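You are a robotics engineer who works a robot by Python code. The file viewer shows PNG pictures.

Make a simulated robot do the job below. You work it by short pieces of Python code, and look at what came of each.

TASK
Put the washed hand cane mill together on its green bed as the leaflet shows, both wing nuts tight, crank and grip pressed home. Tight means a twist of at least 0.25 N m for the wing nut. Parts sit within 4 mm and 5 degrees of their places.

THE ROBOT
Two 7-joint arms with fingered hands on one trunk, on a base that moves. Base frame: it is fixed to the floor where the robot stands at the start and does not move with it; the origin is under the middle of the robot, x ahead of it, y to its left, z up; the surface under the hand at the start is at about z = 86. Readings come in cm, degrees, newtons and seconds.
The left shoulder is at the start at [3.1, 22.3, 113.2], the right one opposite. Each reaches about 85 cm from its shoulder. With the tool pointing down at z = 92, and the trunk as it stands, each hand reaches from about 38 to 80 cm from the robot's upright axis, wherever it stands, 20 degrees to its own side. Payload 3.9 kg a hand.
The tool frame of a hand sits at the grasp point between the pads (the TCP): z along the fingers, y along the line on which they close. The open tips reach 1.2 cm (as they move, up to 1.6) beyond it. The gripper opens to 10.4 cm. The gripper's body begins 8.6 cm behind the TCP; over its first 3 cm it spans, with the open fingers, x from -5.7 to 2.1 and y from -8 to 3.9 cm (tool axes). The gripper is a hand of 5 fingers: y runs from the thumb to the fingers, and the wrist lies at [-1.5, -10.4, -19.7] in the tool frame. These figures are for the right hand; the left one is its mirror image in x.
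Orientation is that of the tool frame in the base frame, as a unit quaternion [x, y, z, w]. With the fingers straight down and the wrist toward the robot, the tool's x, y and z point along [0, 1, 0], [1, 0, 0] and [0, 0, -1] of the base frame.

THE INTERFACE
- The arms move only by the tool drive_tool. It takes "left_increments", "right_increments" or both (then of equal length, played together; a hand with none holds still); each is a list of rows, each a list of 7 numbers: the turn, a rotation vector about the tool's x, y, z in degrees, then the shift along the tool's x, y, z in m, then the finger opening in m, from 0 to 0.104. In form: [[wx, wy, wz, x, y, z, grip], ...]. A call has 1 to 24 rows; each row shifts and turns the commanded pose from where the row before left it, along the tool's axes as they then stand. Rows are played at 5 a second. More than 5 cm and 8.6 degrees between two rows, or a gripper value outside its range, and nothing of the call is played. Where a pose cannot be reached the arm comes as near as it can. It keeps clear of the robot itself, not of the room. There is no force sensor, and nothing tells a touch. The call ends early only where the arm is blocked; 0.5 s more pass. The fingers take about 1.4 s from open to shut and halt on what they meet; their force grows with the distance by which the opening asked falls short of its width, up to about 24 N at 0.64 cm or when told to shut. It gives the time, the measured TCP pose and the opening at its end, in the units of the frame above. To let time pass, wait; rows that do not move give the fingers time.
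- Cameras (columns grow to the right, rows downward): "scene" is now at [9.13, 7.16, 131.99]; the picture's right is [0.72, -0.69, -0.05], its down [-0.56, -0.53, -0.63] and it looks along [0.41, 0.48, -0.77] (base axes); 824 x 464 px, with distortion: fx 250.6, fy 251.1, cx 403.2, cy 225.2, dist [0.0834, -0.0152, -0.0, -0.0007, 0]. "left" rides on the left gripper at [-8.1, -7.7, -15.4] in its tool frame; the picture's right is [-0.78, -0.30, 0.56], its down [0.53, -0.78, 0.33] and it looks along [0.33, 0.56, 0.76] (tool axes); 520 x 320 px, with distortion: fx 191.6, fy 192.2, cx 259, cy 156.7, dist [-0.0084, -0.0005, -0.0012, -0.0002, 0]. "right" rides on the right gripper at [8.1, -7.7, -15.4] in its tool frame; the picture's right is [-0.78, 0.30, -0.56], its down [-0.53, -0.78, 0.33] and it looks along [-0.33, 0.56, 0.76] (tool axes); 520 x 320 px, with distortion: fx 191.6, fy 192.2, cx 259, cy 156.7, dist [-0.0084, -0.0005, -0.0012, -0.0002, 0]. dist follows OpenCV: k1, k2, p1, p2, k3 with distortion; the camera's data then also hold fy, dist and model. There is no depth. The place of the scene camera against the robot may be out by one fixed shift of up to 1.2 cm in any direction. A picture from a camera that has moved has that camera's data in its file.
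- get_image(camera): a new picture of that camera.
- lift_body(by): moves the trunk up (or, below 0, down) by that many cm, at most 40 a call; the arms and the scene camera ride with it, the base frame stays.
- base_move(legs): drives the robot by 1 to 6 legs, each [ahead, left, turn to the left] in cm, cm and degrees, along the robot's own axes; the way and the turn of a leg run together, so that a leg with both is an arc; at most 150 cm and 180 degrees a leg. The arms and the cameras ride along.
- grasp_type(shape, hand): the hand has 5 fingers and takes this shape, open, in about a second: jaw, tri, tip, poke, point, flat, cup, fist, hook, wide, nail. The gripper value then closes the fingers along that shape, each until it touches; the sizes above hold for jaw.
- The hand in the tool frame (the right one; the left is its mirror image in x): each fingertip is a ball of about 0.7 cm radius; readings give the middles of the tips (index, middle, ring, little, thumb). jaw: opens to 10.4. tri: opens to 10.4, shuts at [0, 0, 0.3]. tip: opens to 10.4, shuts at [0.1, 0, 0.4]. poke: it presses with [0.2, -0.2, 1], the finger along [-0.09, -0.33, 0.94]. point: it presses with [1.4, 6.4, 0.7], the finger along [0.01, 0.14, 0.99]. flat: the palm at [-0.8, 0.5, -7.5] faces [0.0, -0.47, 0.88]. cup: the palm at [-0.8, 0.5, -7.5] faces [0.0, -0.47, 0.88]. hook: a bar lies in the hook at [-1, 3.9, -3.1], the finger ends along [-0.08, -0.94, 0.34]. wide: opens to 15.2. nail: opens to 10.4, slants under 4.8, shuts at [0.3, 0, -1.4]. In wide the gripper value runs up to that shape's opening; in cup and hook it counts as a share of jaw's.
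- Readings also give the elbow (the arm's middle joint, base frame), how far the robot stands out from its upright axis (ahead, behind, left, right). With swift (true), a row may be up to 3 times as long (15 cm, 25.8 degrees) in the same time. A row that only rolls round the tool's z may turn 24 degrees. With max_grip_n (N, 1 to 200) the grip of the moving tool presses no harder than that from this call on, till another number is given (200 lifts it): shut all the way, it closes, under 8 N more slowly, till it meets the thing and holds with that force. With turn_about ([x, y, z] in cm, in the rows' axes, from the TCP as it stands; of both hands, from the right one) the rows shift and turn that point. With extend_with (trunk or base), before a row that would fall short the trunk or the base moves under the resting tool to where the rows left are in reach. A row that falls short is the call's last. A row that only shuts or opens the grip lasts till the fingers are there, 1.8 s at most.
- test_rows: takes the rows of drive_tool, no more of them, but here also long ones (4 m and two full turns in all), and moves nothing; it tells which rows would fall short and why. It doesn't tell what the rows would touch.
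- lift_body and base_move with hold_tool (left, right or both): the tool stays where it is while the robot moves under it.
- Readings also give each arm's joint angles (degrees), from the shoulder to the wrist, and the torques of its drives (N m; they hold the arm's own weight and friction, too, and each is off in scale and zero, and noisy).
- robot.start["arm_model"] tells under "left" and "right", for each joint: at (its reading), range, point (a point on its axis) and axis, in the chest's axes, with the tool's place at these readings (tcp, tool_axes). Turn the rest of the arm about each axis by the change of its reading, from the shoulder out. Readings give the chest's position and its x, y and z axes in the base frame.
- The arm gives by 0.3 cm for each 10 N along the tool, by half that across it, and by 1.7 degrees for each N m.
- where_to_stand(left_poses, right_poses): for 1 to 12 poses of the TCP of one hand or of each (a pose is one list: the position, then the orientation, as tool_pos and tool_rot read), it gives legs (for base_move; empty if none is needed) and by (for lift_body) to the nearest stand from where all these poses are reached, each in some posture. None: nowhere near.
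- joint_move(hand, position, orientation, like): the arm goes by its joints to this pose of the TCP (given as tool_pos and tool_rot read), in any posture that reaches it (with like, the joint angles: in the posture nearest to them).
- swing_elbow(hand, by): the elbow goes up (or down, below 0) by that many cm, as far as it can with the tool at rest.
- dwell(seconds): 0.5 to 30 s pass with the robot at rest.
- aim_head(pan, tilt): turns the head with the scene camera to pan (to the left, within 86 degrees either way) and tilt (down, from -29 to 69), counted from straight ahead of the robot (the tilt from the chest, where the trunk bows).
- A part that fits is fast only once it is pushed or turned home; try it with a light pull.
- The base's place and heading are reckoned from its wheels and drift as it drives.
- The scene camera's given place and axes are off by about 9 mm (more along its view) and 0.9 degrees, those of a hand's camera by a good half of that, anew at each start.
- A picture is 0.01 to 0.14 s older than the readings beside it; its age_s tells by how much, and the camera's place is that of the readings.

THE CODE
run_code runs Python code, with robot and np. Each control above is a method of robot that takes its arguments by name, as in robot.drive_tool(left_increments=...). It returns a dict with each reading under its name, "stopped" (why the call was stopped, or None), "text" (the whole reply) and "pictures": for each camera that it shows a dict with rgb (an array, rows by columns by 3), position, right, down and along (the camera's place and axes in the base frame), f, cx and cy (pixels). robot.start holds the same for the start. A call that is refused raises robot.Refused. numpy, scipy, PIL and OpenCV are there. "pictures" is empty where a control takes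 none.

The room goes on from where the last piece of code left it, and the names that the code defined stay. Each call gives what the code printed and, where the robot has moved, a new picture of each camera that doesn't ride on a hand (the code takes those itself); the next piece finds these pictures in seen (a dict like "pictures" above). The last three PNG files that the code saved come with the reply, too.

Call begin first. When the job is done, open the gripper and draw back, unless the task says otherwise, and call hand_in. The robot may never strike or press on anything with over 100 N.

Request:
begin()

```text
The code runs in /workdir/runs/start0.
time_s: 0.0
left_tool_pos: [37.06, 41.21, 117.8]
left_tool_rot: [0.707, 0.707, 0.0, 0.0]
left_grip_width: 10.36
left_shape: jaw
left_fingertips: [[-0.59, 5.79, 0.31], [1.06, 5.87, 0.42], [2.75, 5.98, -0.05], [4.3, 5.74, -1.82], [0.01, -5.93, 0.2]]
left_joint angles: [20.8, 107.7, 18.3, 110.0, 104.6, -81.8, 24.8]
left_joint torques: [5.15, 12.01, 6.34, -2.78, -0.36, 0.61, -0.01]
left_elbow: [1.94, 53.14, 123.87]
right_tool_pos: [30.01, 3.41, 126.8]
right_tool_rot: [0.707, 0.707, 0.0, 0.001]
right_grip_width: 10.38
right_shape: jaw
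right_fingertips: [[0.58, 5.87, 0.33], [-1.04, 5.93, 0.39], [-2.82, 5.9, -0.02], [-4.36, 5.64, -1.88], [-0.01, -5.83, 0.24]]
right_joint angles: [146.3, 12.7, -76.5, 98.5, -72.4, 103.8, -90.2]
right_joint torques: [6.92, 2.27, 3.2, -5.09, -0.82, -0.05, -0.02]
right_elbow: [22.72, -27.74, 138.96]
trunk travel left (down, up): [-25.0, 14.1]
robot x, y, heading: [-0.27, -0.21, -0.2]
stands out: [44.6, 39.4, 60.9, 33.3]
chest position: [-1.0, 0.24, 113.48]
chest axes: [[0.9973, -0.0001, -0.0729], [0.0, 1.0, -0.002], [0.0729, 0.002, 0.9973]]
head pan, tilt: [46.0, 47.6]
at 0 s; pictures: scene
```

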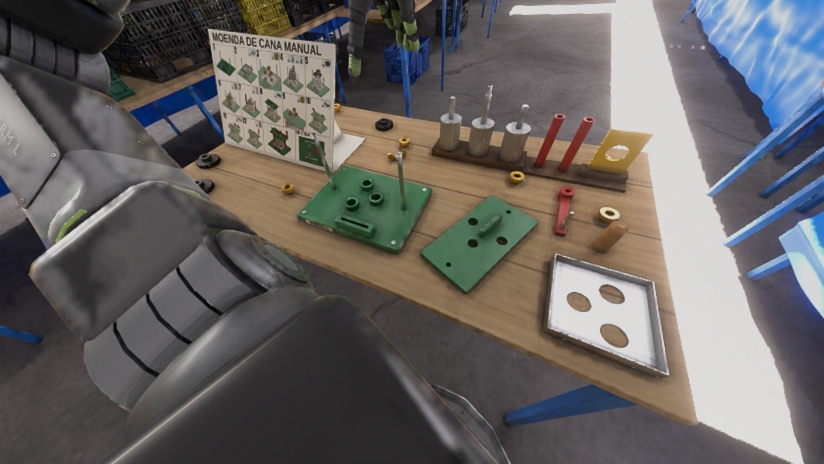

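```python
from PIL import Image
import cv2, json
def save(p,name,scale=1,crop=None):
    im=Image.fromarray(p['rgb'] if isinstance(p,dict) else p)
    if crop: im=im.crop(crop)
    if scale!=1: im=im.resize((int(im.width*scale),int(im.height*scale)),Image.LANCZOS)
    im.save(name)
s=robot.start
print(s.keys())
print(s['arm_model'])
p=s['pictures']['scene']
print({k:v for k,v in p.items() if k!='rgb'})
save(p,'a.png',5,(190,10,370,190))
r=robot.get_image(camera='left'); print(r['text'])
save(r['pictures']['left'],'l.png',2)
r=robot.get_image(camera='right')
save(r['pictures']['right'],'r.png',2)
```

```text
dict_keys(['stopped', 'text', 'time_s', 'left_tool_pos', 'left_tool_rot', 'left_grip_width', 'left_shape', 'left_fingertips', 'left_joint angles', 'left_joint torques', 'left_elbow', 'right_tool_pos', 'right_tool_rot', 'right_grip_width', 'right_shape', 'right_fingertips', 'right_joint angles', 'right_joint torques', 'right_elbow', 'trunk travel left (down, up)', 'robot x, y, heading', 'stands out', 'chest position', 'chest axes', 'head pan, tilt', 'pictures', 'arm_model'])
{'left': {'at': [20.83, 107.68, 18.33, 109.99, 104.62, -81.75, 24.83], 'range': [[-66.0, 170.0], [-23.0, 147.0], [-147.0, 147.0], [2.0, 144.0], [-164.0, 164.0], [-115.0, 115.0], [-172.0, 172.0]], 'point': [[4.02, 15.13, 0.09], [4.02, 22.08, 0.11], [2.96, 31.44, 2.91], [2.04, 53.08, 10.7], [9.83, 50.77, 16.33], [25.68, 42.21, 26.25], [29.3, 42.23, 22.11]], 'axis': [[0.0001, -1.0, -0.002], [0.9347, -0.0006, 0.3553], [0.108, -0.9522, -0.2857], [0.6153, 0.2898, -0.7331], [-0.7707, 0.4163, -0.4823], [-0.3153, -0.907, -0.279], [-0.6585, -0.0026, 0.7526]], 'slides': [False, False, False, False, False, False, False], 'tcp': [37.54, 40.77, 7.33], 'tool_axes': [[-0.0008, 1.0, 0.0027], [0.9973, 0.0006, 0.073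], [0.073, 0.0027, -0.9973]]}, 'right': {'at': [146.3, 12.67, -76.53, 98.5, -72.44, 103.82, -90.23], 'range': [[-66.0, 170.0], [-23.0, 147.0], [-147.0, 147.0], [2.0, 144.0], [-164.0, 164.0], [-115.0, 115.0], [-172.0, 172.0]], 'point': [[4.02, -15.58, 0.03], [4.02, -22.53, 0.02], [9.35, -24.7, 7.99], [21.62, -27.88, 27.21], [21.17, -18.64, 30.7], [17.99, 1.31, 34.51], [21.61, 1.33, 30.37]], 'axis': [[0.0001, -1.0, -0.002], [0.8318, 0.0012, -0.5551], [0.5416, -0.221, 0.8111], [-0.8373, -0.2283, 0.4968], [-0.1546, 0.9704, 0.1854], [-0.7527, 0.0058, -0.6584], [0.6584, 0.0024, -0.7527]], 'slides': [False, False, False, False, False, False, False], 'tcp': [29.84, 2.87, 15.6], 'tool_axes': [[-0.0002, 1.0, 0.0031], [0.9973, 0.0, 0.0729], [0.0729, 0.0031, -0.9973]]}}
{'position': array([  9.13,   7.16, 131.99]), 'right': array([ 0.7176, -0.6946, -0.051 ]), 'down': array([-0.5606, -0.5325, -0.6341]), 'along': array([ 0.4133,  0.4836, -0.7715]), 'f': 250.6, 'cx': 403.2, 'cy': 225.2, 'fy': 251.1, 'dist': array([ 0.0834, -0.0152, -0.    , -0.0007,  0.    ]), 'model': 'radial', 'age_s': 0.09}
taken
at 0 s; pictures: a.png, l.png, r.png
```

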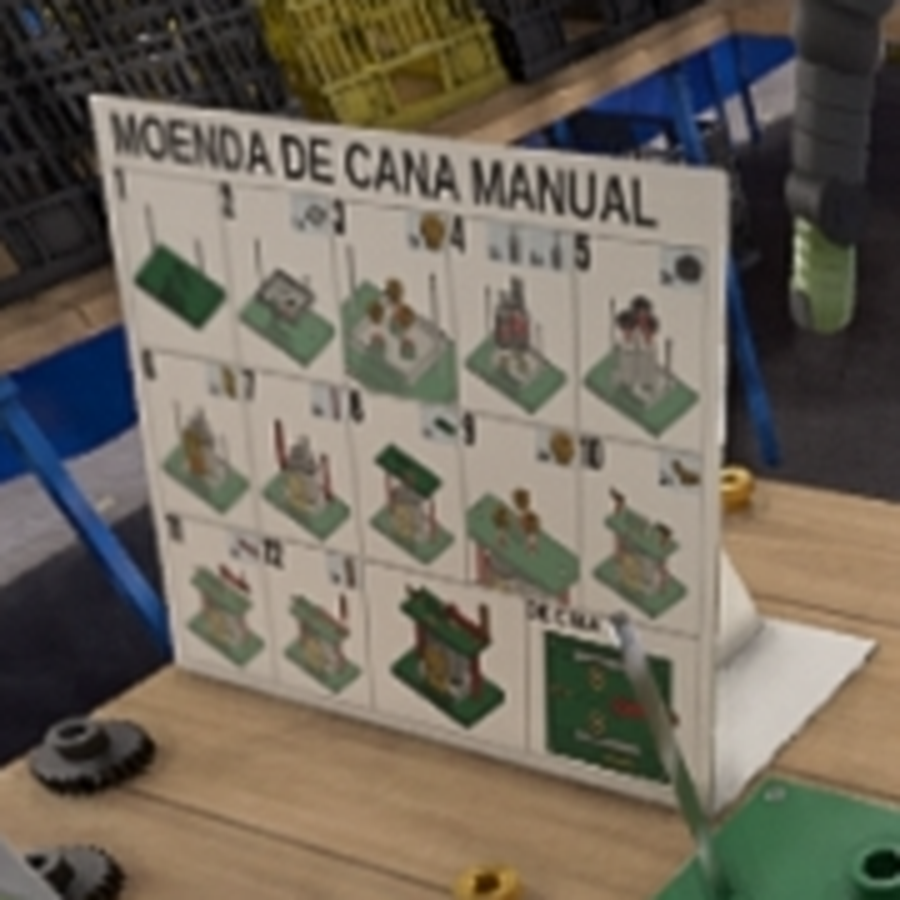

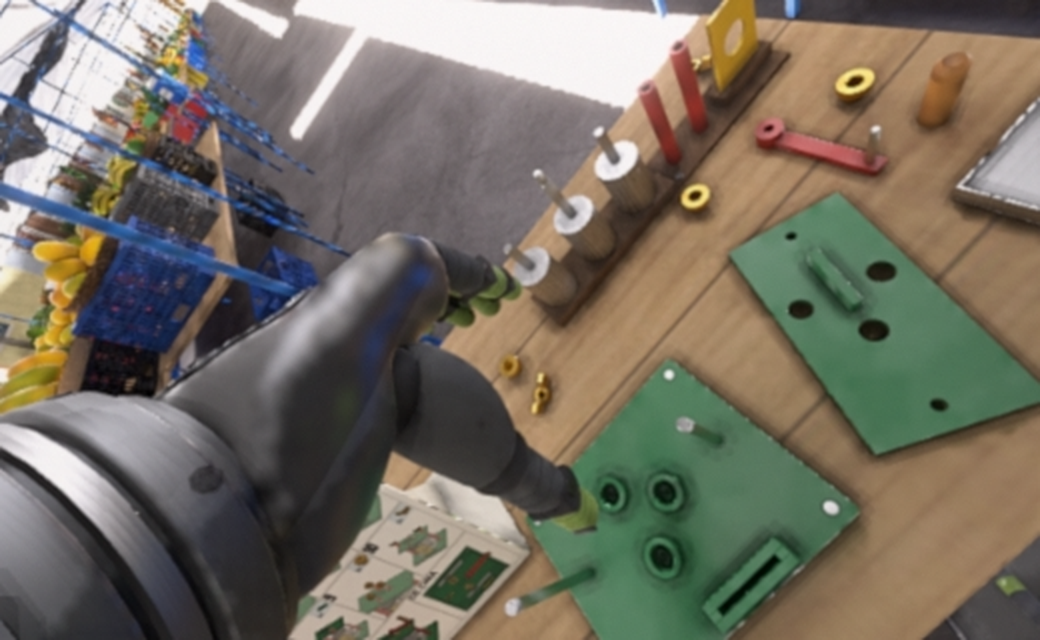

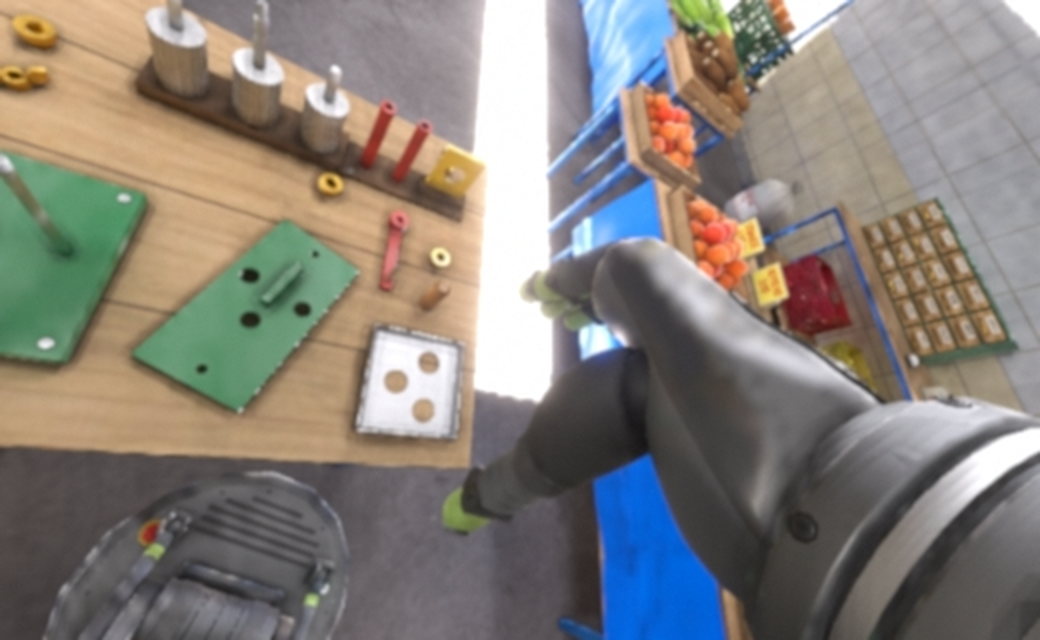

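```python
from scipy.spatial.transform import Rotation as Rot
np.set_printoptions(precision=2,suppress=True,linewidth=150)
def K(p): return np.array([[p['f'],0,p['cx']],[0,p.get('fy',p['f']),p['cy']],[0,0,1.]])
def RC(p): return np.array([p['right'],p['down'],p['along']],float).T
def ray(p,uv):
    x=cv2.undistortPointsIter(np.array(uv,float).reshape(-1,1,2),K(p),np.array(p['dist'],float),None,None,(cv2.TERM_CRITERIA_COUNT|cv2.TERM_CRITERIA_EPS,50,1e-9)).reshape(-1,2)
    d=np.c_[x,np.ones(len(x))]@RC(p).T
    return d/np.linalg.norm(d,axis=1)[:,None]
def bp(p,uv,z):
    d=ray(p,uv); o=np.array(p['position'],float)
    t=(z-o[2])/d[:,2]
    r=o+d*t[:,None]
    return r[0] if np.ndim(uv)==1 else r
def proj(p,X):
    X=np.array(X,float); one=X.ndim==1
    c=(X.reshape(-1,3)-p['position'])@RC(p)
    uv=cv2.projectPoints(c.reshape(-1,1,3),np.zeros(3),np.zeros(3),K(p),np.array(p['dist'],float))[0].reshape(-1,2)
    return uv[0] if one else uv
def tri(obs):
    A=np.zeros((3,3));b=np.zeros(3)
    for p,uv in obs:
        d=ray(p,uv)[0];M=np.eye(3)-np.outer(d,d);A+=M;b+=M@p['position']
    X=np.linalg.solve(A,b)
    return X,[proj(p,X)-np.array(uv) for p,uv in obs]
S0=s['pictures']['scene']
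for n,uv in dict(bedFL=(298,215),bedFR=(397,251),bedBR=(432,186),bedBL=(346,165),tabFR=(697,424),tabBR=(648,150),tabBL=(335,105),tabF=(320,268),tray=(603,315),top=(480,243),crank=(565,210),grip=(603,245),bush=(609,215),roll1=(448,148),roll3=(513,160),yel=(610,168),gear1=(208,162),gear2=(205,187),gear3=(384,125),leafL=(225,143),leafR=(333,172)).items():
    print(n,bp(S0,uv,86))
save(S0,'a.png',3,(280,70,700,400))
```

```text
bedFL [17.94 57.41 86.  ]
bedFR [27.74 31.72 86.  ]
bedBR [48.63 40.15 86.  ]
bedBL [38.13 65.06 86.  ]
tabFR [ 36.95 -15.95  86.  ]
tabBR [97.64  6.79 86.  ]
tabBL [57.47 98.61 86.  ]
tabF [13.58 40.35 86.  ]
tray [43.53 -2.96 86.  ]
top [41.88 20.15 86.  ]
crank [62.93 11.92 86.  ]
grip [58.41  2.45 86.  ]
bush [67.54  4.71 86.  ]
roll1 [64.79 48.08 86.  ]
roll3 [72.06 30.49 86.  ]
yel [84.25 10.71 86.  ]
gear1 [10.26 96.48 86.  ]
gear2 [ 5.7  85.15 86.  ]
gear3 [60.63 73.39 86.  ]
leafL [ 17.71 103.29  86.  ]
leafR [33.58 65.19 86.  ]
at 0 s; pictures: a.png
```

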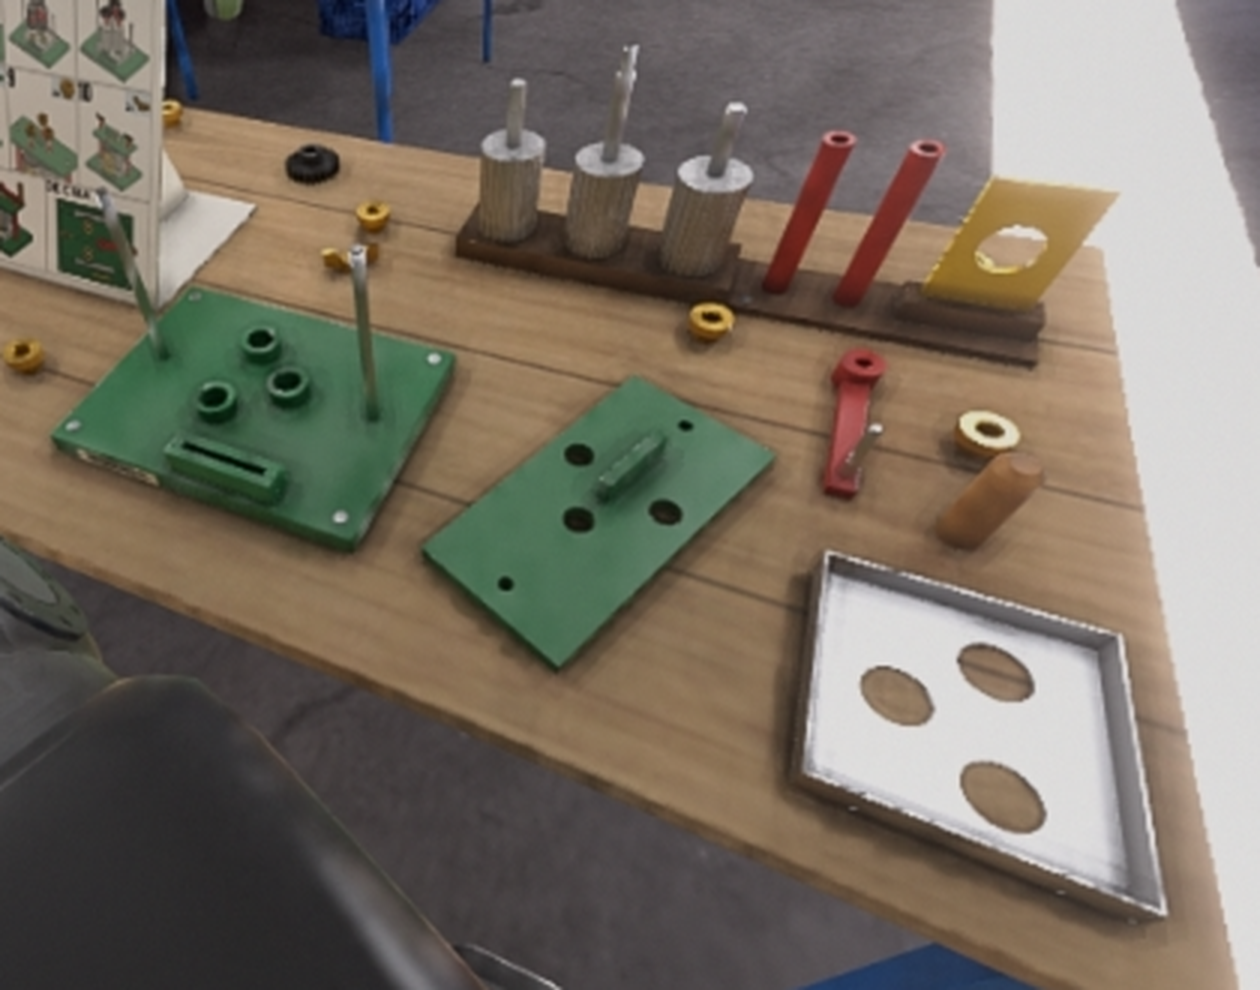

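```python
r=robot.aim_head(pan=75,tilt=40); P1=r['pictures']['scene']; save(P1,'a.png',1.5)
r=robot.aim_head(pan=-10,tilt=65); P2=r['pictures']['scene']; save(P2,'b.png',1.5)
print(r['text'])
```

```text
Traceback (most recent call last):
  File "code3", line 2, in <module>
    r=robot.aim_head(pan=75,tilt=40); P1=r['pictures']['scene']; save(P1,'a.png',1.5)
                                         ~~~~~~~~~~~~~^^^^^^^^^
KeyError: 'scene'
at 1 s; pictures: scene
```

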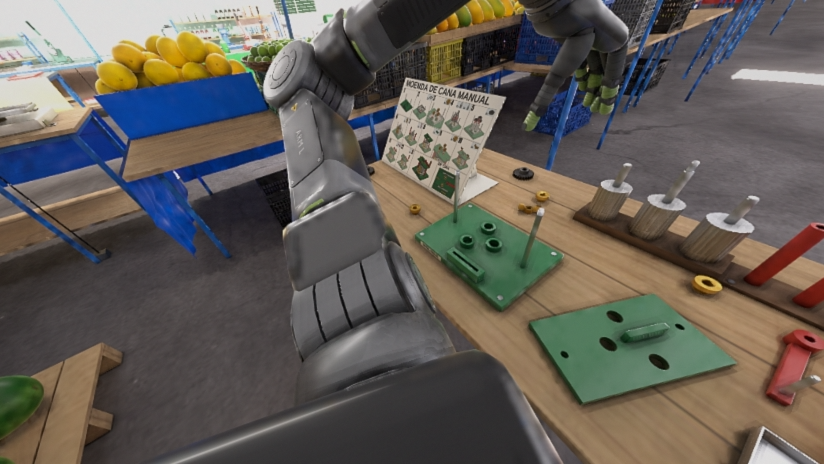

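```python
def img(c): return robot.get_image(camera=c)['pictures'][c]
P1=img('scene')
r=robot.aim_head(pan=15,tilt=69); P2=img('scene'); save(P2,'b.png',1.5)
r=robot.aim_head(pan=-50,tilt=45); P3=img('scene'); save(P3,'c.png',1.5)
r=robot.aim_head(pan=22,tilt=50)
print(r['text'])
for p in (P1,P2,P3): print(p['position'],p['along'])
print(robot.get_image(camera='left').keys())
```

```text
time_s: 6.6
left_tool_pos: [37.05, 41.2, 117.8]
left_tool_rot: [0.707, 0.707, 0.0, 0.0]
left_grip_width: 10.36
left_shape: jaw
left_fingertips: [[-0.59, 5.79, 0.31], [1.06, 5.87, 0.42], [2.75, 5.98, -0.05], [4.3, 5.74, -1.82], [0.01, -5.93, 0.2]]
left_joint angles: [20.9, 107.6, 18.3, 110.0, 104.6, -81.8, 24.9]
left_joint torques: [4.97, 12.18, 6.53, -3.31, -0.3, 0.64, 0.01]
left_elbow: [1.94, 53.14, 123.87]
right_tool_pos: [29.99, 3.39, 126.8]
right_tool_rot: [0.707, 0.707, 0.0, 0.001]
right_grip_width: 10.38
right_shape: jaw
right_fingertips: [[0.58, 5.87, 0.33], [-1.04, 5.93, 0.39], [-2.82, 5.9, -0.02], [-4.36, 5.64, -1.88], [-0.01, -5.83, 0.24]]
right_joint angles: [146.3, 12.7, -76.5, 98.5, -72.4, 103.9, -90.2]
right_joint torques: [6.95, 2.52, 2.98, -4.93, -0.86, 0.0, 0.01]
right_elbow: [22.72, -27.74, 138.96]
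trunk travel left (down, up): [-25.0, 14.1]
robot x, y, heading: [-0.27, -0.21, -0.2]
stands out: [44.6, 39.4, 61.0, 33.3]
chest position: [-1.0, 0.24, 113.48]
chest axes: [[0.9973, -0.0001, -0.0729], [0.0, 1.0, -0.002], [0.0729, 0.002, 0.9973]]
head pan, tilt: [22.0, 50.1]
[  5.29  10.31 133.59] [ 0.15  0.74 -0.66]
[  8.53   1.95 129.04] [ 0.28  0.09 -0.95]
[  8.84  -7.32 132.47] [ 0.4  -0.54 -0.74]
dict_keys(['stopped', 'text', 'taken', 'pictures'])
at 7 s; pictures: scene, b.png, c.png
```

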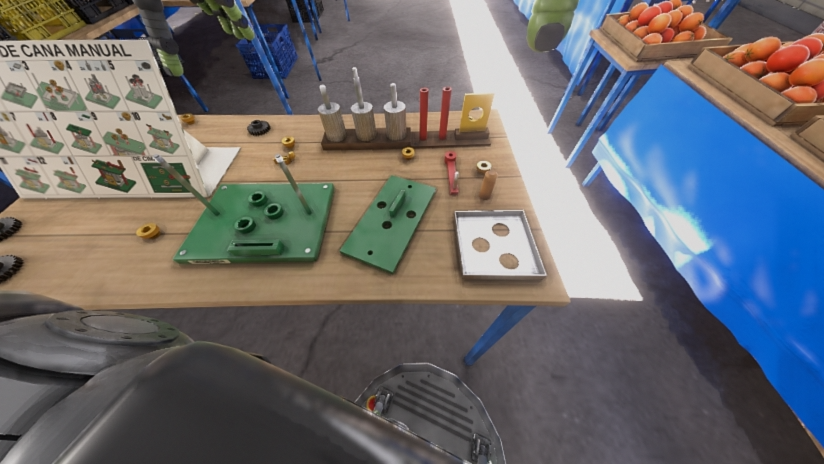

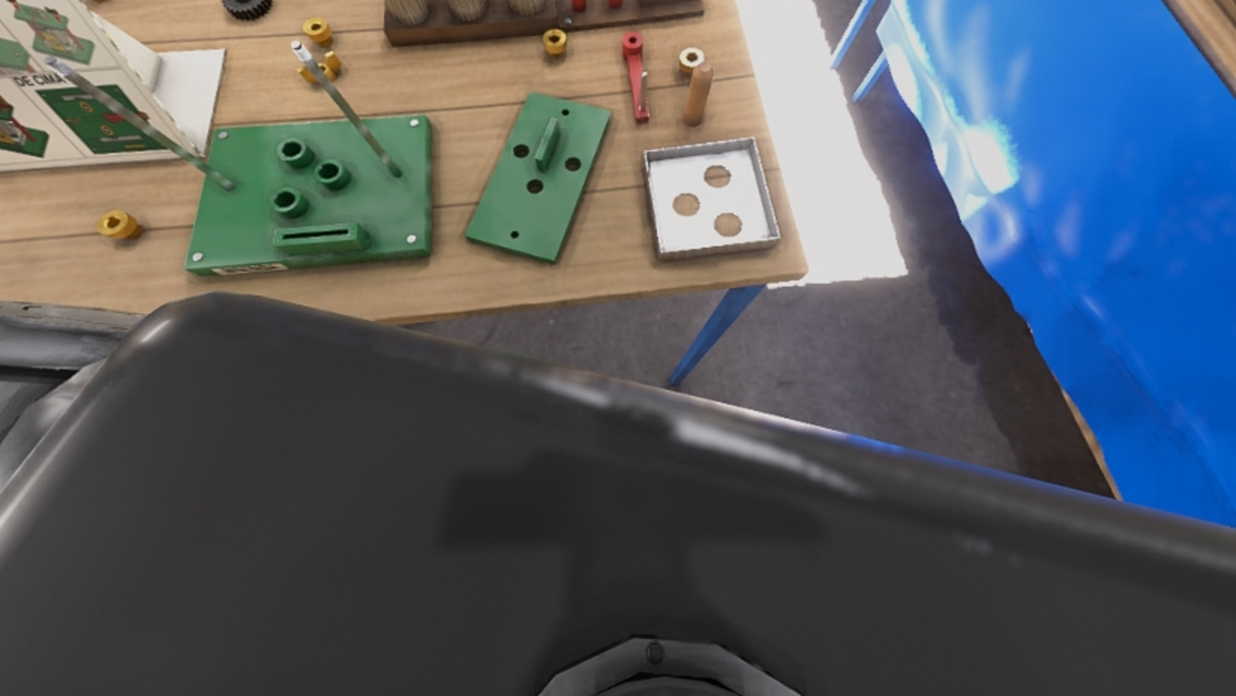

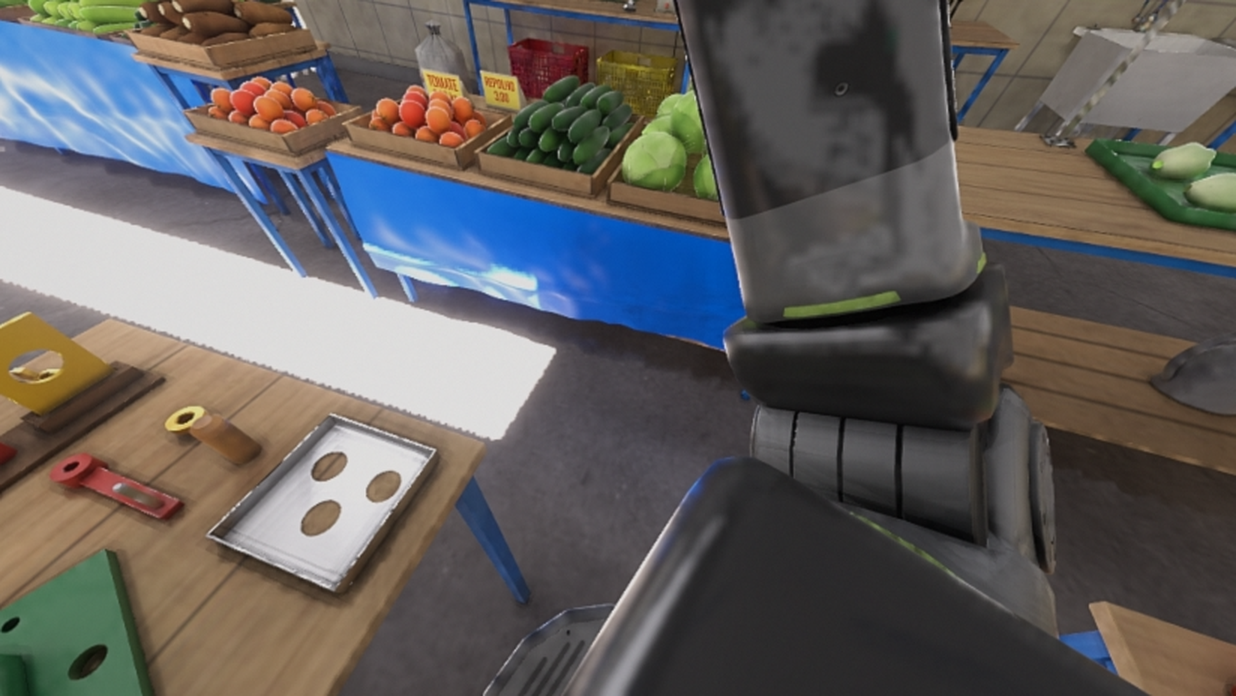

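```python
P4=seen['scene']
a=bp(P4,(567,298),86); b=bp(P4,(100,305),86); c=bp(P4,(497,111),86)
print(a,b,c,np.degrees(np.arctan2(*(b-a)[1::-1]))-90,np.degrees(np.arctan2(*(c-a)[1::-1])))
th=np.radians(21.0)
def TF(X):
    X=np.array(X,float); return np.array([X[0]*np.cos(th)+X[1]*np.sin(th),-X[0]*np.sin(th)+X[1]*np.cos(th),X[2]])
print(TF(a),TF(b),TF(c))
print('pallet',TF(bp(P1,(103,343),14)),TF(bp(P1,(75,464),14)), 'leg',TF(bp(P4,(467,363),0)), 'base front',TF(bp(P4,(420,363),15)))
print('left table',TF(bp(P1,(125,180),80)),TF(bp(P1,(228,255),0)),TF(bp(P1,(100,260),0)))
print('right back',TF(bp(P3,(730,403),80)),TF(bp(P3,(730,403),40)))
r=robot.aim_head(pan=86,tilt=55); P5=img('scene'); save(P5,'a.png',1.5)
r=robot.aim_head(pan=-86,tilt=55); P6=img('scene'); save(P6,'b.png',1.5)
r=robot.aim_head(pan=0,tilt=50)
```

```text
[ 36.83 -15.93  86.  ] [ 6.3  60.36 86.  ] [93.3   5.96 86.  ] 21.8049539854388 21.185286072104297
[ 28.67 -28.07  86.  ] [27.52 54.09 86.  ] [ 89.24 -27.87  86.  ]
pallet [-79.35 148.78  14.  ] [-80.88  96.02  14.  ] leg [ 30.13 -25.74   0.  ] base front [27.6  -4.06 15.  ]
left table [-32.53 162.5   80.  ] [-26.99 194.72   0.  ] [-99.78 250.66   0.  ]
right back [-47.62 -38.26  80.  ] [-88.22 -59.8   40.  ]
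at 13 s; pictures: scene, a.png, b.png
```

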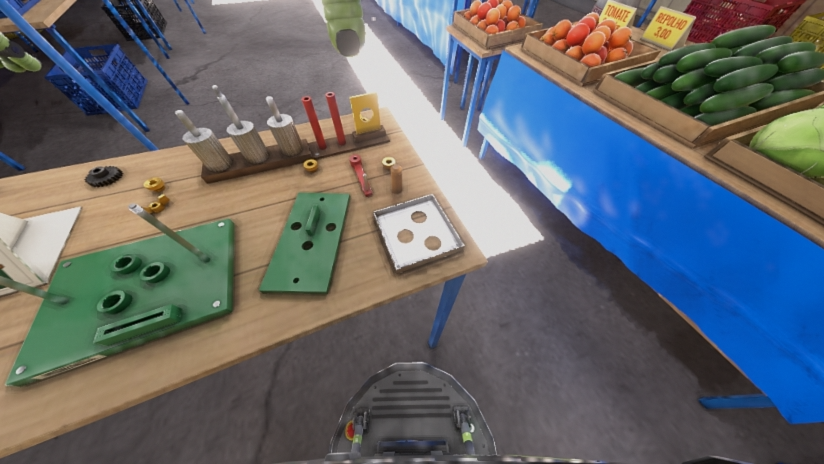

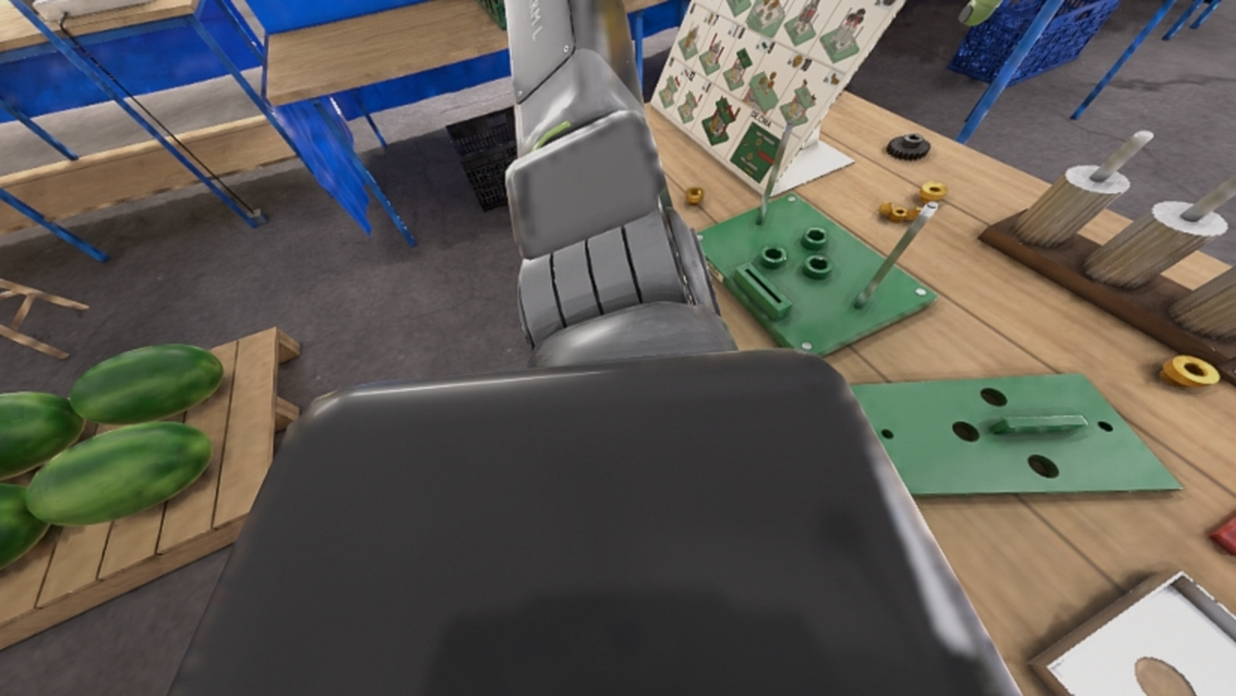

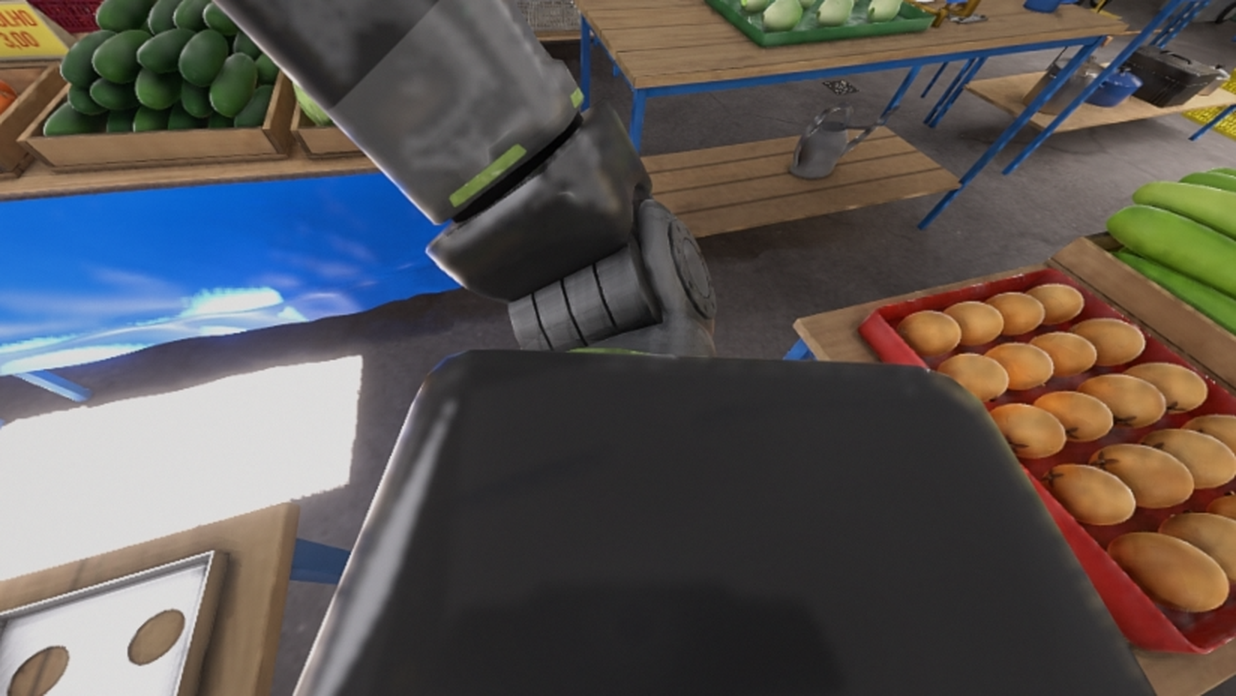

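```python
print(TF(bp(P6,(530,215),80)),TF(bp(P6,(775,462),80)),TF(bp(P6,(530,215),90)),TF(bp(P6,(775,462),90)))
r=robot.base_move(legs=[[0,0,21.5],[0,35,0]])
print(r['text'])
```

```text
[-47.81 -36.86  80.  ] [-56.75  14.05  80.  ] [-38.53 -31.4   90.  ] [-45.72   9.58  90.  ]
time_s: 17.5
left_tool_pos: [6.78, 84.11, 117.89]
left_tool_rot: [0.563, 0.827, -0.001, 0.002]
left_grip_width: 10.36
left_shape: jaw
left_fingertips: [[-0.59, 5.79, 0.31], [1.06, 5.87, 0.42], [2.75, 5.98, -0.05], [4.3, 5.74, -1.82], [0.01, -5.93, 0.2]]
left_joint angles: [20.9, 107.5, 18.3, 109.9, 104.6, -81.8, 24.8]
left_joint torques: [4.84, 12.56, 6.84, -2.8, -0.19, 0.77, 0.05]
left_elbow: [-30.29, 82.66, 123.71]
right_tool_pos: [13.83, 46.21, 126.78]
right_tool_rot: [0.564, 0.825, -0.001, 0.001]
right_grip_width: 10.38
right_shape: jaw
right_fingertips: [[0.58, 5.87, 0.33], [-1.04, 5.93, 0.39], [-2.82, 5.9, -0.02], [-4.36, 5.64, -1.88], [-0.01, -5.83, 0.24]]
right_joint angles: [146.3, 12.6, -76.6, 98.5, -72.4, 103.9, -90.2]
right_joint torques: [6.99, 2.88, 3.53, -4.84, -0.77, 0.0, -0.03]
right_elbow: [18.4, 14.92, 138.99]
trunk travel left (down, up): [-25.0, 14.1]
robot x, y, heading: [-12.77, 32.36, 21.0]
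stands out: [44.6, 39.4, 61.1, 33.1]
chest position: [-13.68, 32.18, 113.36]
chest axes: [[0.9292, 0.3622, -0.0729], [-0.3634, 0.9316, -0.0029], [0.0669, 0.0292, 0.9973]]
head pan, tilt: [0.0, 50.0]
at 18 s; pictures: scene
```

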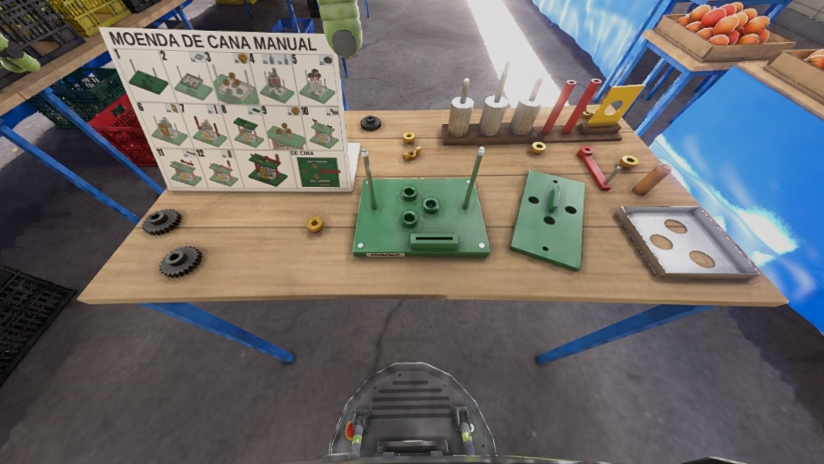

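```python
lib=r'''
import numpy as np, cv2, time
from PIL import Image, ImageDraw
from scipy.spatial.transform import Rotation as Rot
TH=21.0
RW=Rot.from_euler('z',TH,degrees=True).as_matrix()   # W -> base
ST={}
def upd(r):
    for k,v in r.items():
        if k not in('pictures',): ST[k]=v
    return r
def pose(h):
    return RW.T@np.array(ST[h+'_tool_pos'],float), RW.T@Rot.from_quat(ST[h+'_tool_rot']).as_matrix()
def toW(p):
    q=dict(p)
    for k in('position','right','down','along'): q[k]=RW.T@np.array(p[k],float)
    return q
def Rz(a): return Rot.from_euler('z',a,degrees=True).as_matrix()
def Rx(a): return Rot.from_euler('x',a,degrees=True).as_matrix()
def Ry(a): return Rot.from_euler('y',a,degrees=True).as_matrix()
RD=np.array([[0,1,0],[1,0,0],[0,0,-1.]])
def down(yaw=0,pitch=0,roll=0):
    # pitch>0 : fingers point forward (toward +y of tool)
    return Rz(yaw)@Ry(-pitch)@Rx(roll)@RD
def rows_to(p0,R0,p1,R1,g,step=3.0,ang=7.0,nmin=1):
    p0=np.array(p0,float);p1=np.array(p1,float)
    rv=Rot.from_matrix(R0.T@R1).as_rotvec(degrees=True)
    n=max(nmin,int(np.ceil(np.linalg.norm(p1-p0)/step-1e-9)),int(np.ceil(np.linalg.norm(rv)/ang-1e-9)))
    rows=[];R=R0.copy()
    for i in range(n):
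        d=R.T@((p1-p0)/n)/100
        rows.append([*(rv/n),*d,g/100])
        R=R@Rot.from_rotvec(rv/n,degrees=True).as_matrix()
    return [[float(x) for x in r] for r in rows]
GRIP={'left':10.4,'right':10.4}
def info(h):
    p,R=pose(h)
    e=Rot.from_matrix(R@RD.T).as_euler('ZYX',degrees=True)
    return f"{h} p={np.round(p,2)} yaw,pitch,roll={np.round([e[0],-e[1],e[2]],1)} g={ST[h+'_grip_width']} q={ST[h+'_joint angles']} elbow={np.round(RW.T@ST[h+'_elbow'],0)}"
def play(h,rows,**kw):
    r=None
    for i in range(0,len(rows),24):
        r=upd(robot.drive_tool(**{h+'_increments':rows[i:i+24]},**kw))
        if r['stopped']:
            print('STOPPED',r['stopped']);break
    return r
def test(h,p,R):
    p0,R0=pose(h)
    rv=Rot.from_matrix(R0.T@R).as_rotvec(degrees=True)
    rows=rows_to(p0,R0,p,R,GRIP[h],step=4.9,ang=8.5)
    if len(rows)>24:
        rows=rows_to(p0,R0,p,R,GRIP[h],step=1e3,ang=1e3,nmin=24)
    return robot.test_rows(**{h+'_increments':rows})
'''
open('lib1.py','w').write(lib); exec(lib)
upd(robot.aim_head(pan=20,tilt=35))
def img(c): return toW(robot.get_image(camera=c)['pictures'][c])
P=img('scene'); save(P,'a.png',3.5,(190,90,530,300))
print(info('left'));print(info('right'))
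t=test('left',[35,70,110],down(0,50)); print(t)
print(robot.get_image(camera='left')['taken'])
```

```text
left p=[ 36.41  75.98 117.87] yaw,pitch,roll=[ 0.4  0.1 -0.1] g=10.36 q=[21.0, 107.5, 18.3, 109.9, 104.6, -81.8, 24.8] elbow=[  1.  88. 124.]
right p=[ 29.46  38.09 126.8 ] yaw,pitch,roll=[ 0.3  0.1 -0.1] g=10.38 q=[146.3, 12.7, -76.5, 98.5, -72.4, 103.9, -90.2] elbow=[ 23.   7. 139.]
{'stopped': None, 'text': 'left hand would fall short: row 5, 6 (row 5: joint 4 at its end (1 is at the shoulder); short by 1.6 cm and 8.0 degrees; the last pose is in reach with the trunk moved by -15.0 cm; with extend_with the robot looks for a place from which the rows are in reach)\nleft fingertips at the last pose, as now bent (base frame): [[11.5, 78.7, 114.3], [11.1, 80.4, 114.3], [10.2, 81.9, 114.7], [8.2, 82.7, 115.6], [4.2, 76.6, 105.4]]', 'left hand would fall short': 'row 5, 6 (row 5: joint 4 at its end (1 is at the shoulder); short by 1.6 cm and 8.0 degrees; the last pose is in reach with the trunk moved by -15.0 cm; with extend_with the robot looks for a place from which the rows are in reach)', 'left fingertips at the last pose, as now bent (base frame)': [[11.5, 78.7, 114.3], [11.1, 80.4, 114.3], [10.2, 81.9, 114.7], [8.2, 82.7, 115.6], [4.2, 76.6, 105.4]], 'pictures': {}}
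at 19 s; pictures: scene, a.png
```

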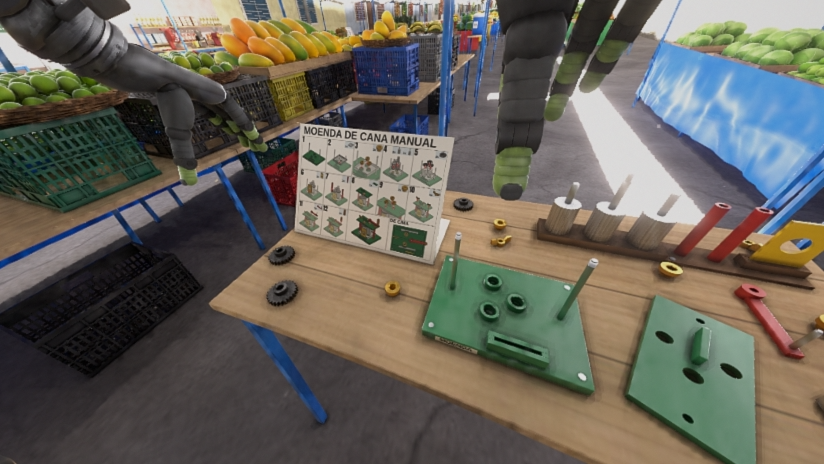

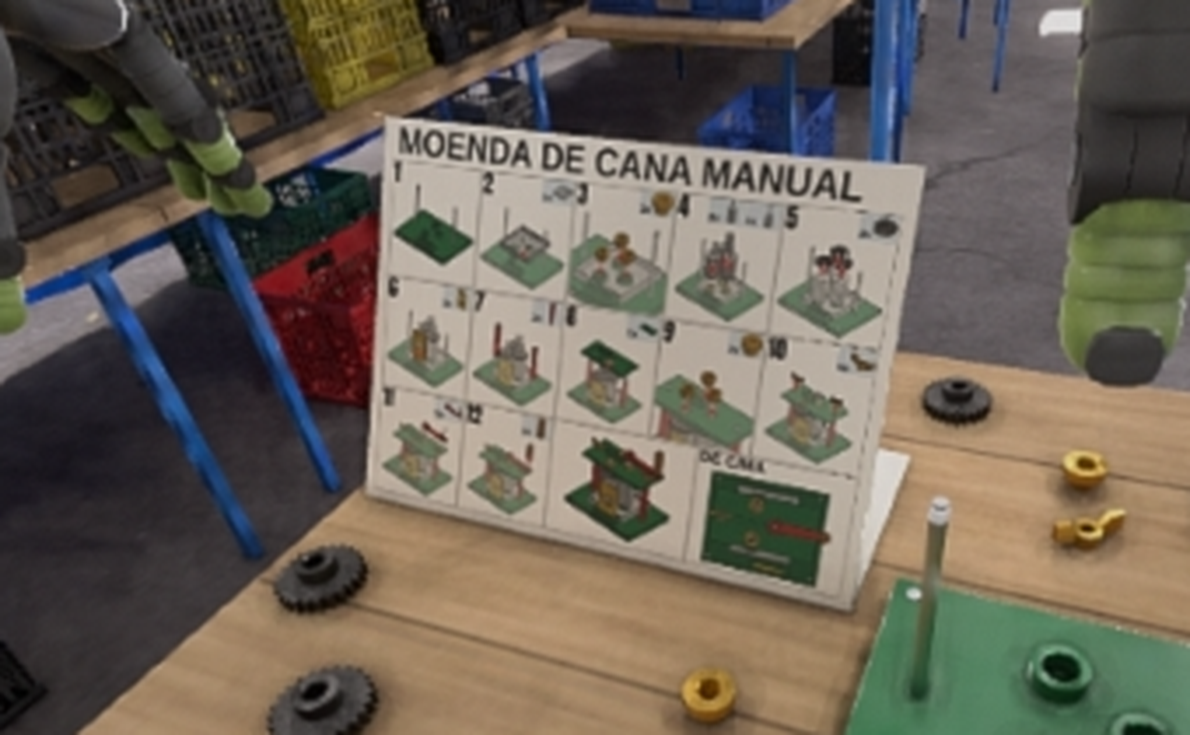

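```python
lib=r'''
from scipy.optimize import least_squares
AM=robot.start['arm_model']
def chest():
    return RW.T@np.array(ST['chest position'],float), RW.T@np.array(ST['chest axes'],float).T
def _rot(a,t):
    a=a/np.linalg.norm(a);c,s=np.cos(t),np.sin(t)
    Kk=np.array([[0,-a[2],a[1]],[a[2],0,-a[0]],[-a[1],a[0],0]])
    return np.eye(3)+s*Kk+(1-c)*Kk@Kk
def fk(h,q,ch=None,full=False):
    m=AM[h]; cp,cR=ch if ch is not None else chest()
    R=cR.copy();t=cp.copy();pts=[];axs=[]
    for i in range(7):
        a=np.array(m['axis'][i]);pt=np.array(m['point'][i])
        pts.append(R@pt+t);axs.append(R@a)
        Ri=_rot(a,np.radians(q[i]-m['at'][i]))
        t=t+R@(pt-Ri@pt);R=R@Ri
    p=R@np.array(m['tcp'])+t;Rt=R@np.array(m['tool_axes']).T
    return (p,Rt,np.array(pts),np.array(axs)) if full else (p,Rt)
def ik(h,p,R,q0=None,ch=None,margin=4,w=0.002):
    rg=np.array(AM[h]['range']);lo=rg[:,0]+margin;hi=rg[:,1]-margin
    q0=np.array(ST[h+'_joint angles'] if q0 is None else q0,float)
    q=np.clip(q0,lo,hi)
    for it in range(80):
        pp,RR,pts,axs=fk(h,q,ch,True)
        e=np.r_[np.array(p)-pp,20*Rot.from_matrix(R@RR.T).as_rotvec()]
        if np.linalg.norm(e)<0.02:break
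        J=np.r_[np.cross(axs,pp-pts).T,20*axs.T]
        free=np.ones(7,bool)
        for k in range(3):
            Jf=J*free
            dq=np.degrees(Jf.T@np.linalg.solve(Jf@Jf.T+1.0*np.eye(6),e))
            bad=((q<=lo)&(dq<0))|((q>=hi)&(dq>0))
            if not bad.any():break
            free&=~bad
        m=np.abs(dq).max()
        if m>12:dq*=12/m
        q=np.clip(q+dq,lo,hi)
    return q,np.linalg.norm(e),pts[3]
def iks(h,p,R,n=30,ch=None):
    rg=np.array(AM[h]['range']);out=[]
    rs=np.random.RandomState(1)
    for i in range(n):
        q,e,el=ik(h,p,R,rs.uniform(rg[:,0],rg[:,1]),ch)
        if e<0.1: out.append((np.min(np.minimum(q-rg[:,0],rg[:,1]-q)),q,el))
    out.sort(key=lambda x:-x[0]);return out
CAMT={'left':(np.array([-8.1,-7.7,-15.4]),np.array([[-0.78,-0.30,0.56],[0.53,-0.78,0.33],[0.33,0.56,0.76]]).T),
      'right':(np.array([8.1,-7.7,-15.4]),np.array([[-0.78,0.30,-0.56],[-0.53,-0.78,0.33],[-0.33,0.56,0.76]]).T)}
'''
open('lib2.py','w').write(lib); exec(lib)
for h in('left','right'):
    p,R=fk(h,ST[h+'_joint angles']); p2,R2=pose(h); print(p,p2,Rot.from_matrix(R@R2.T).as_rotvec(degrees=True))
    c=img(h); print(R2.T@(c['position']-p2),(R2.T@RC(c)).T.round(4).tolist())
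np.set_printoptions(precision=2)
for uv in [(296,231),(433,264)]: print(bp(P,uv,86))
print(tri([(P,(300,123)),(toW(S0),(208,29))]),tri([(P,(454,137)),(toW(S0),(335,44))]))
for pit in (20,35,50):
  for yaw in (0,20,40):
    o=iks('left',[44,76,104],down(yaw,pit),12)
    print(pit,yaw,[(round(a),q.round(0),el.round(0)) for a,q,el in o[:2]])
```

```text
[ 36.34  75.88 117.98] [ 36.41  75.98 117.87] [-0.04 -0.07 -0.08]
[ -8.05  -7.65 -15.36] [[-0.7757, -0.298, 0.5563], [0.536, -0.7764, 0.3314], [0.3332, 0.5553, 0.762]]
[ 29.44  37.88 126.83] [ 29.46  38.09 126.8 ] [ 0.15  0.1  -0.03]
[  8.13  -7.62 -15.4 ] [[-0.7765, 0.2963, -0.5561], [-0.5343, -0.7772, 0.3321], [-0.3339, 0.555, 0.7618]]
[55.   89.58 86.  ]
[55.5  47.75 86.  ]
(array([ 67.02,  88.11, 112.84]), [array([-0.01,  2.12]), array([-0.56, -2.44])]) (array([ 67.69,  47.91, 113.41]), [array([-0.51,  2.49]), array([-0.08, -2.86])])
20 0 [(19, array([ -21.,   79.,   44.,  125., -115.,   60., -149.]), array([  2.,  89., 108.])), (19, array([-17.,  79.,  41., 125.,  64., -61.,  31.]), array([  2.,  89., 108.]))]
20 20 [(13, array([  -7.,   89.,   24.,  131., -132.,   72., -115.]), array([  4.,  90., 113.])), (13, array([  9.,  89.,   9., 131.,  48., -73.,  64.]), array([  4.,  90., 113.]))]
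20 40 [(13, array([ 135.,   78., -122.,  131.,   44.,  -91.,   90.]), array([ 10.,  89., 118.])), (13, array([ -13.,  116.,   18.,  131., -130.,   77.,  -78.]), array([  9.,  86., 127.]))]
35 0 [(13, array([ -15.,   63.,   39.,  131., -129.,   53., -153.]), array([ -1.,  87., 100.])), (13, array([  83.,  105.,  -79.,  131., -143.,   31., -120.]), array([ -4.,  89., 115.]))]
35 20 [(6, array([  -8.,   74.,   23.,  138., -156.,   72., -117.]), array([  2.,  89., 105.])), (6, array([ 13.,  47.,  19., 138.,  21., -84.,  34.]), array([ 7., 81., 92.]))]
35 40 [(6, array([ 38., -12.,  25., 138., -29., -85., -15.]), array([22., 51., 88.])), (6, array([  37.,   68.,  -24.,  138.,   11., -103.,   72.]), array([ 11.,  87., 103.]))]
50 0 [(11, array([  45.,   -8.,   62.,  133., -143.,   99.,  133.]), array([25., 55., 89.])), (11, array([-55.,  68.,  56., 133.,   5., -25.,  73.]), array([ -6.,  88., 107.]))]
50 20 []
50 40 []
at 19 s; pictures: none, as the robot has not moved
```

```python
def go(h,p,R=None,g=None,step=3.0,ang=7.0,nmin=1,quiet=False,**kw):
    p0,R0=pose(h)
    if R is None:R=R0
    if g is not None:GRIP[h]=g
    r=play(h,rows_to(p0,R0,p,R,GRIP[h],step,ang,nmin),**kw)
    if not quiet:
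        p1,R1=pose(h)
        print(info(h),'err',np.round(p1-np.array(p),2),np.round(Rot.from_matrix(R1@R.T).as_rotvec(degrees=True),1))
    return r
print(test('left',[47,76,107],down(0,35))['text'])
go('left',[47,76,107],down(0,35))
L1=img('left'); save(L1,'l.png',3)
```

```text
every row is in reach
left fingertips at the last pose, as now bent (base frame): [[21.5, 89.0, 110.1], [21.1, 90.6, 110.1], [20.3, 92.1, 110.5], [18.5, 93.1, 111.9], [12.3, 86.1, 103.5]]
left p=[ 47.04  75.96 106.95] yaw,pitch,roll=[-0.1 35.   0.3] g=10.39 q=[14.1, 54.7, 25.1, 126.4, 50.6, -69.2, 17.3] elbow=[ 7. 84. 95.] err [ 0.04 -0.04 -0.05] [0.3 0.  0.1]
at 21 s; pictures: scene, l.png
```

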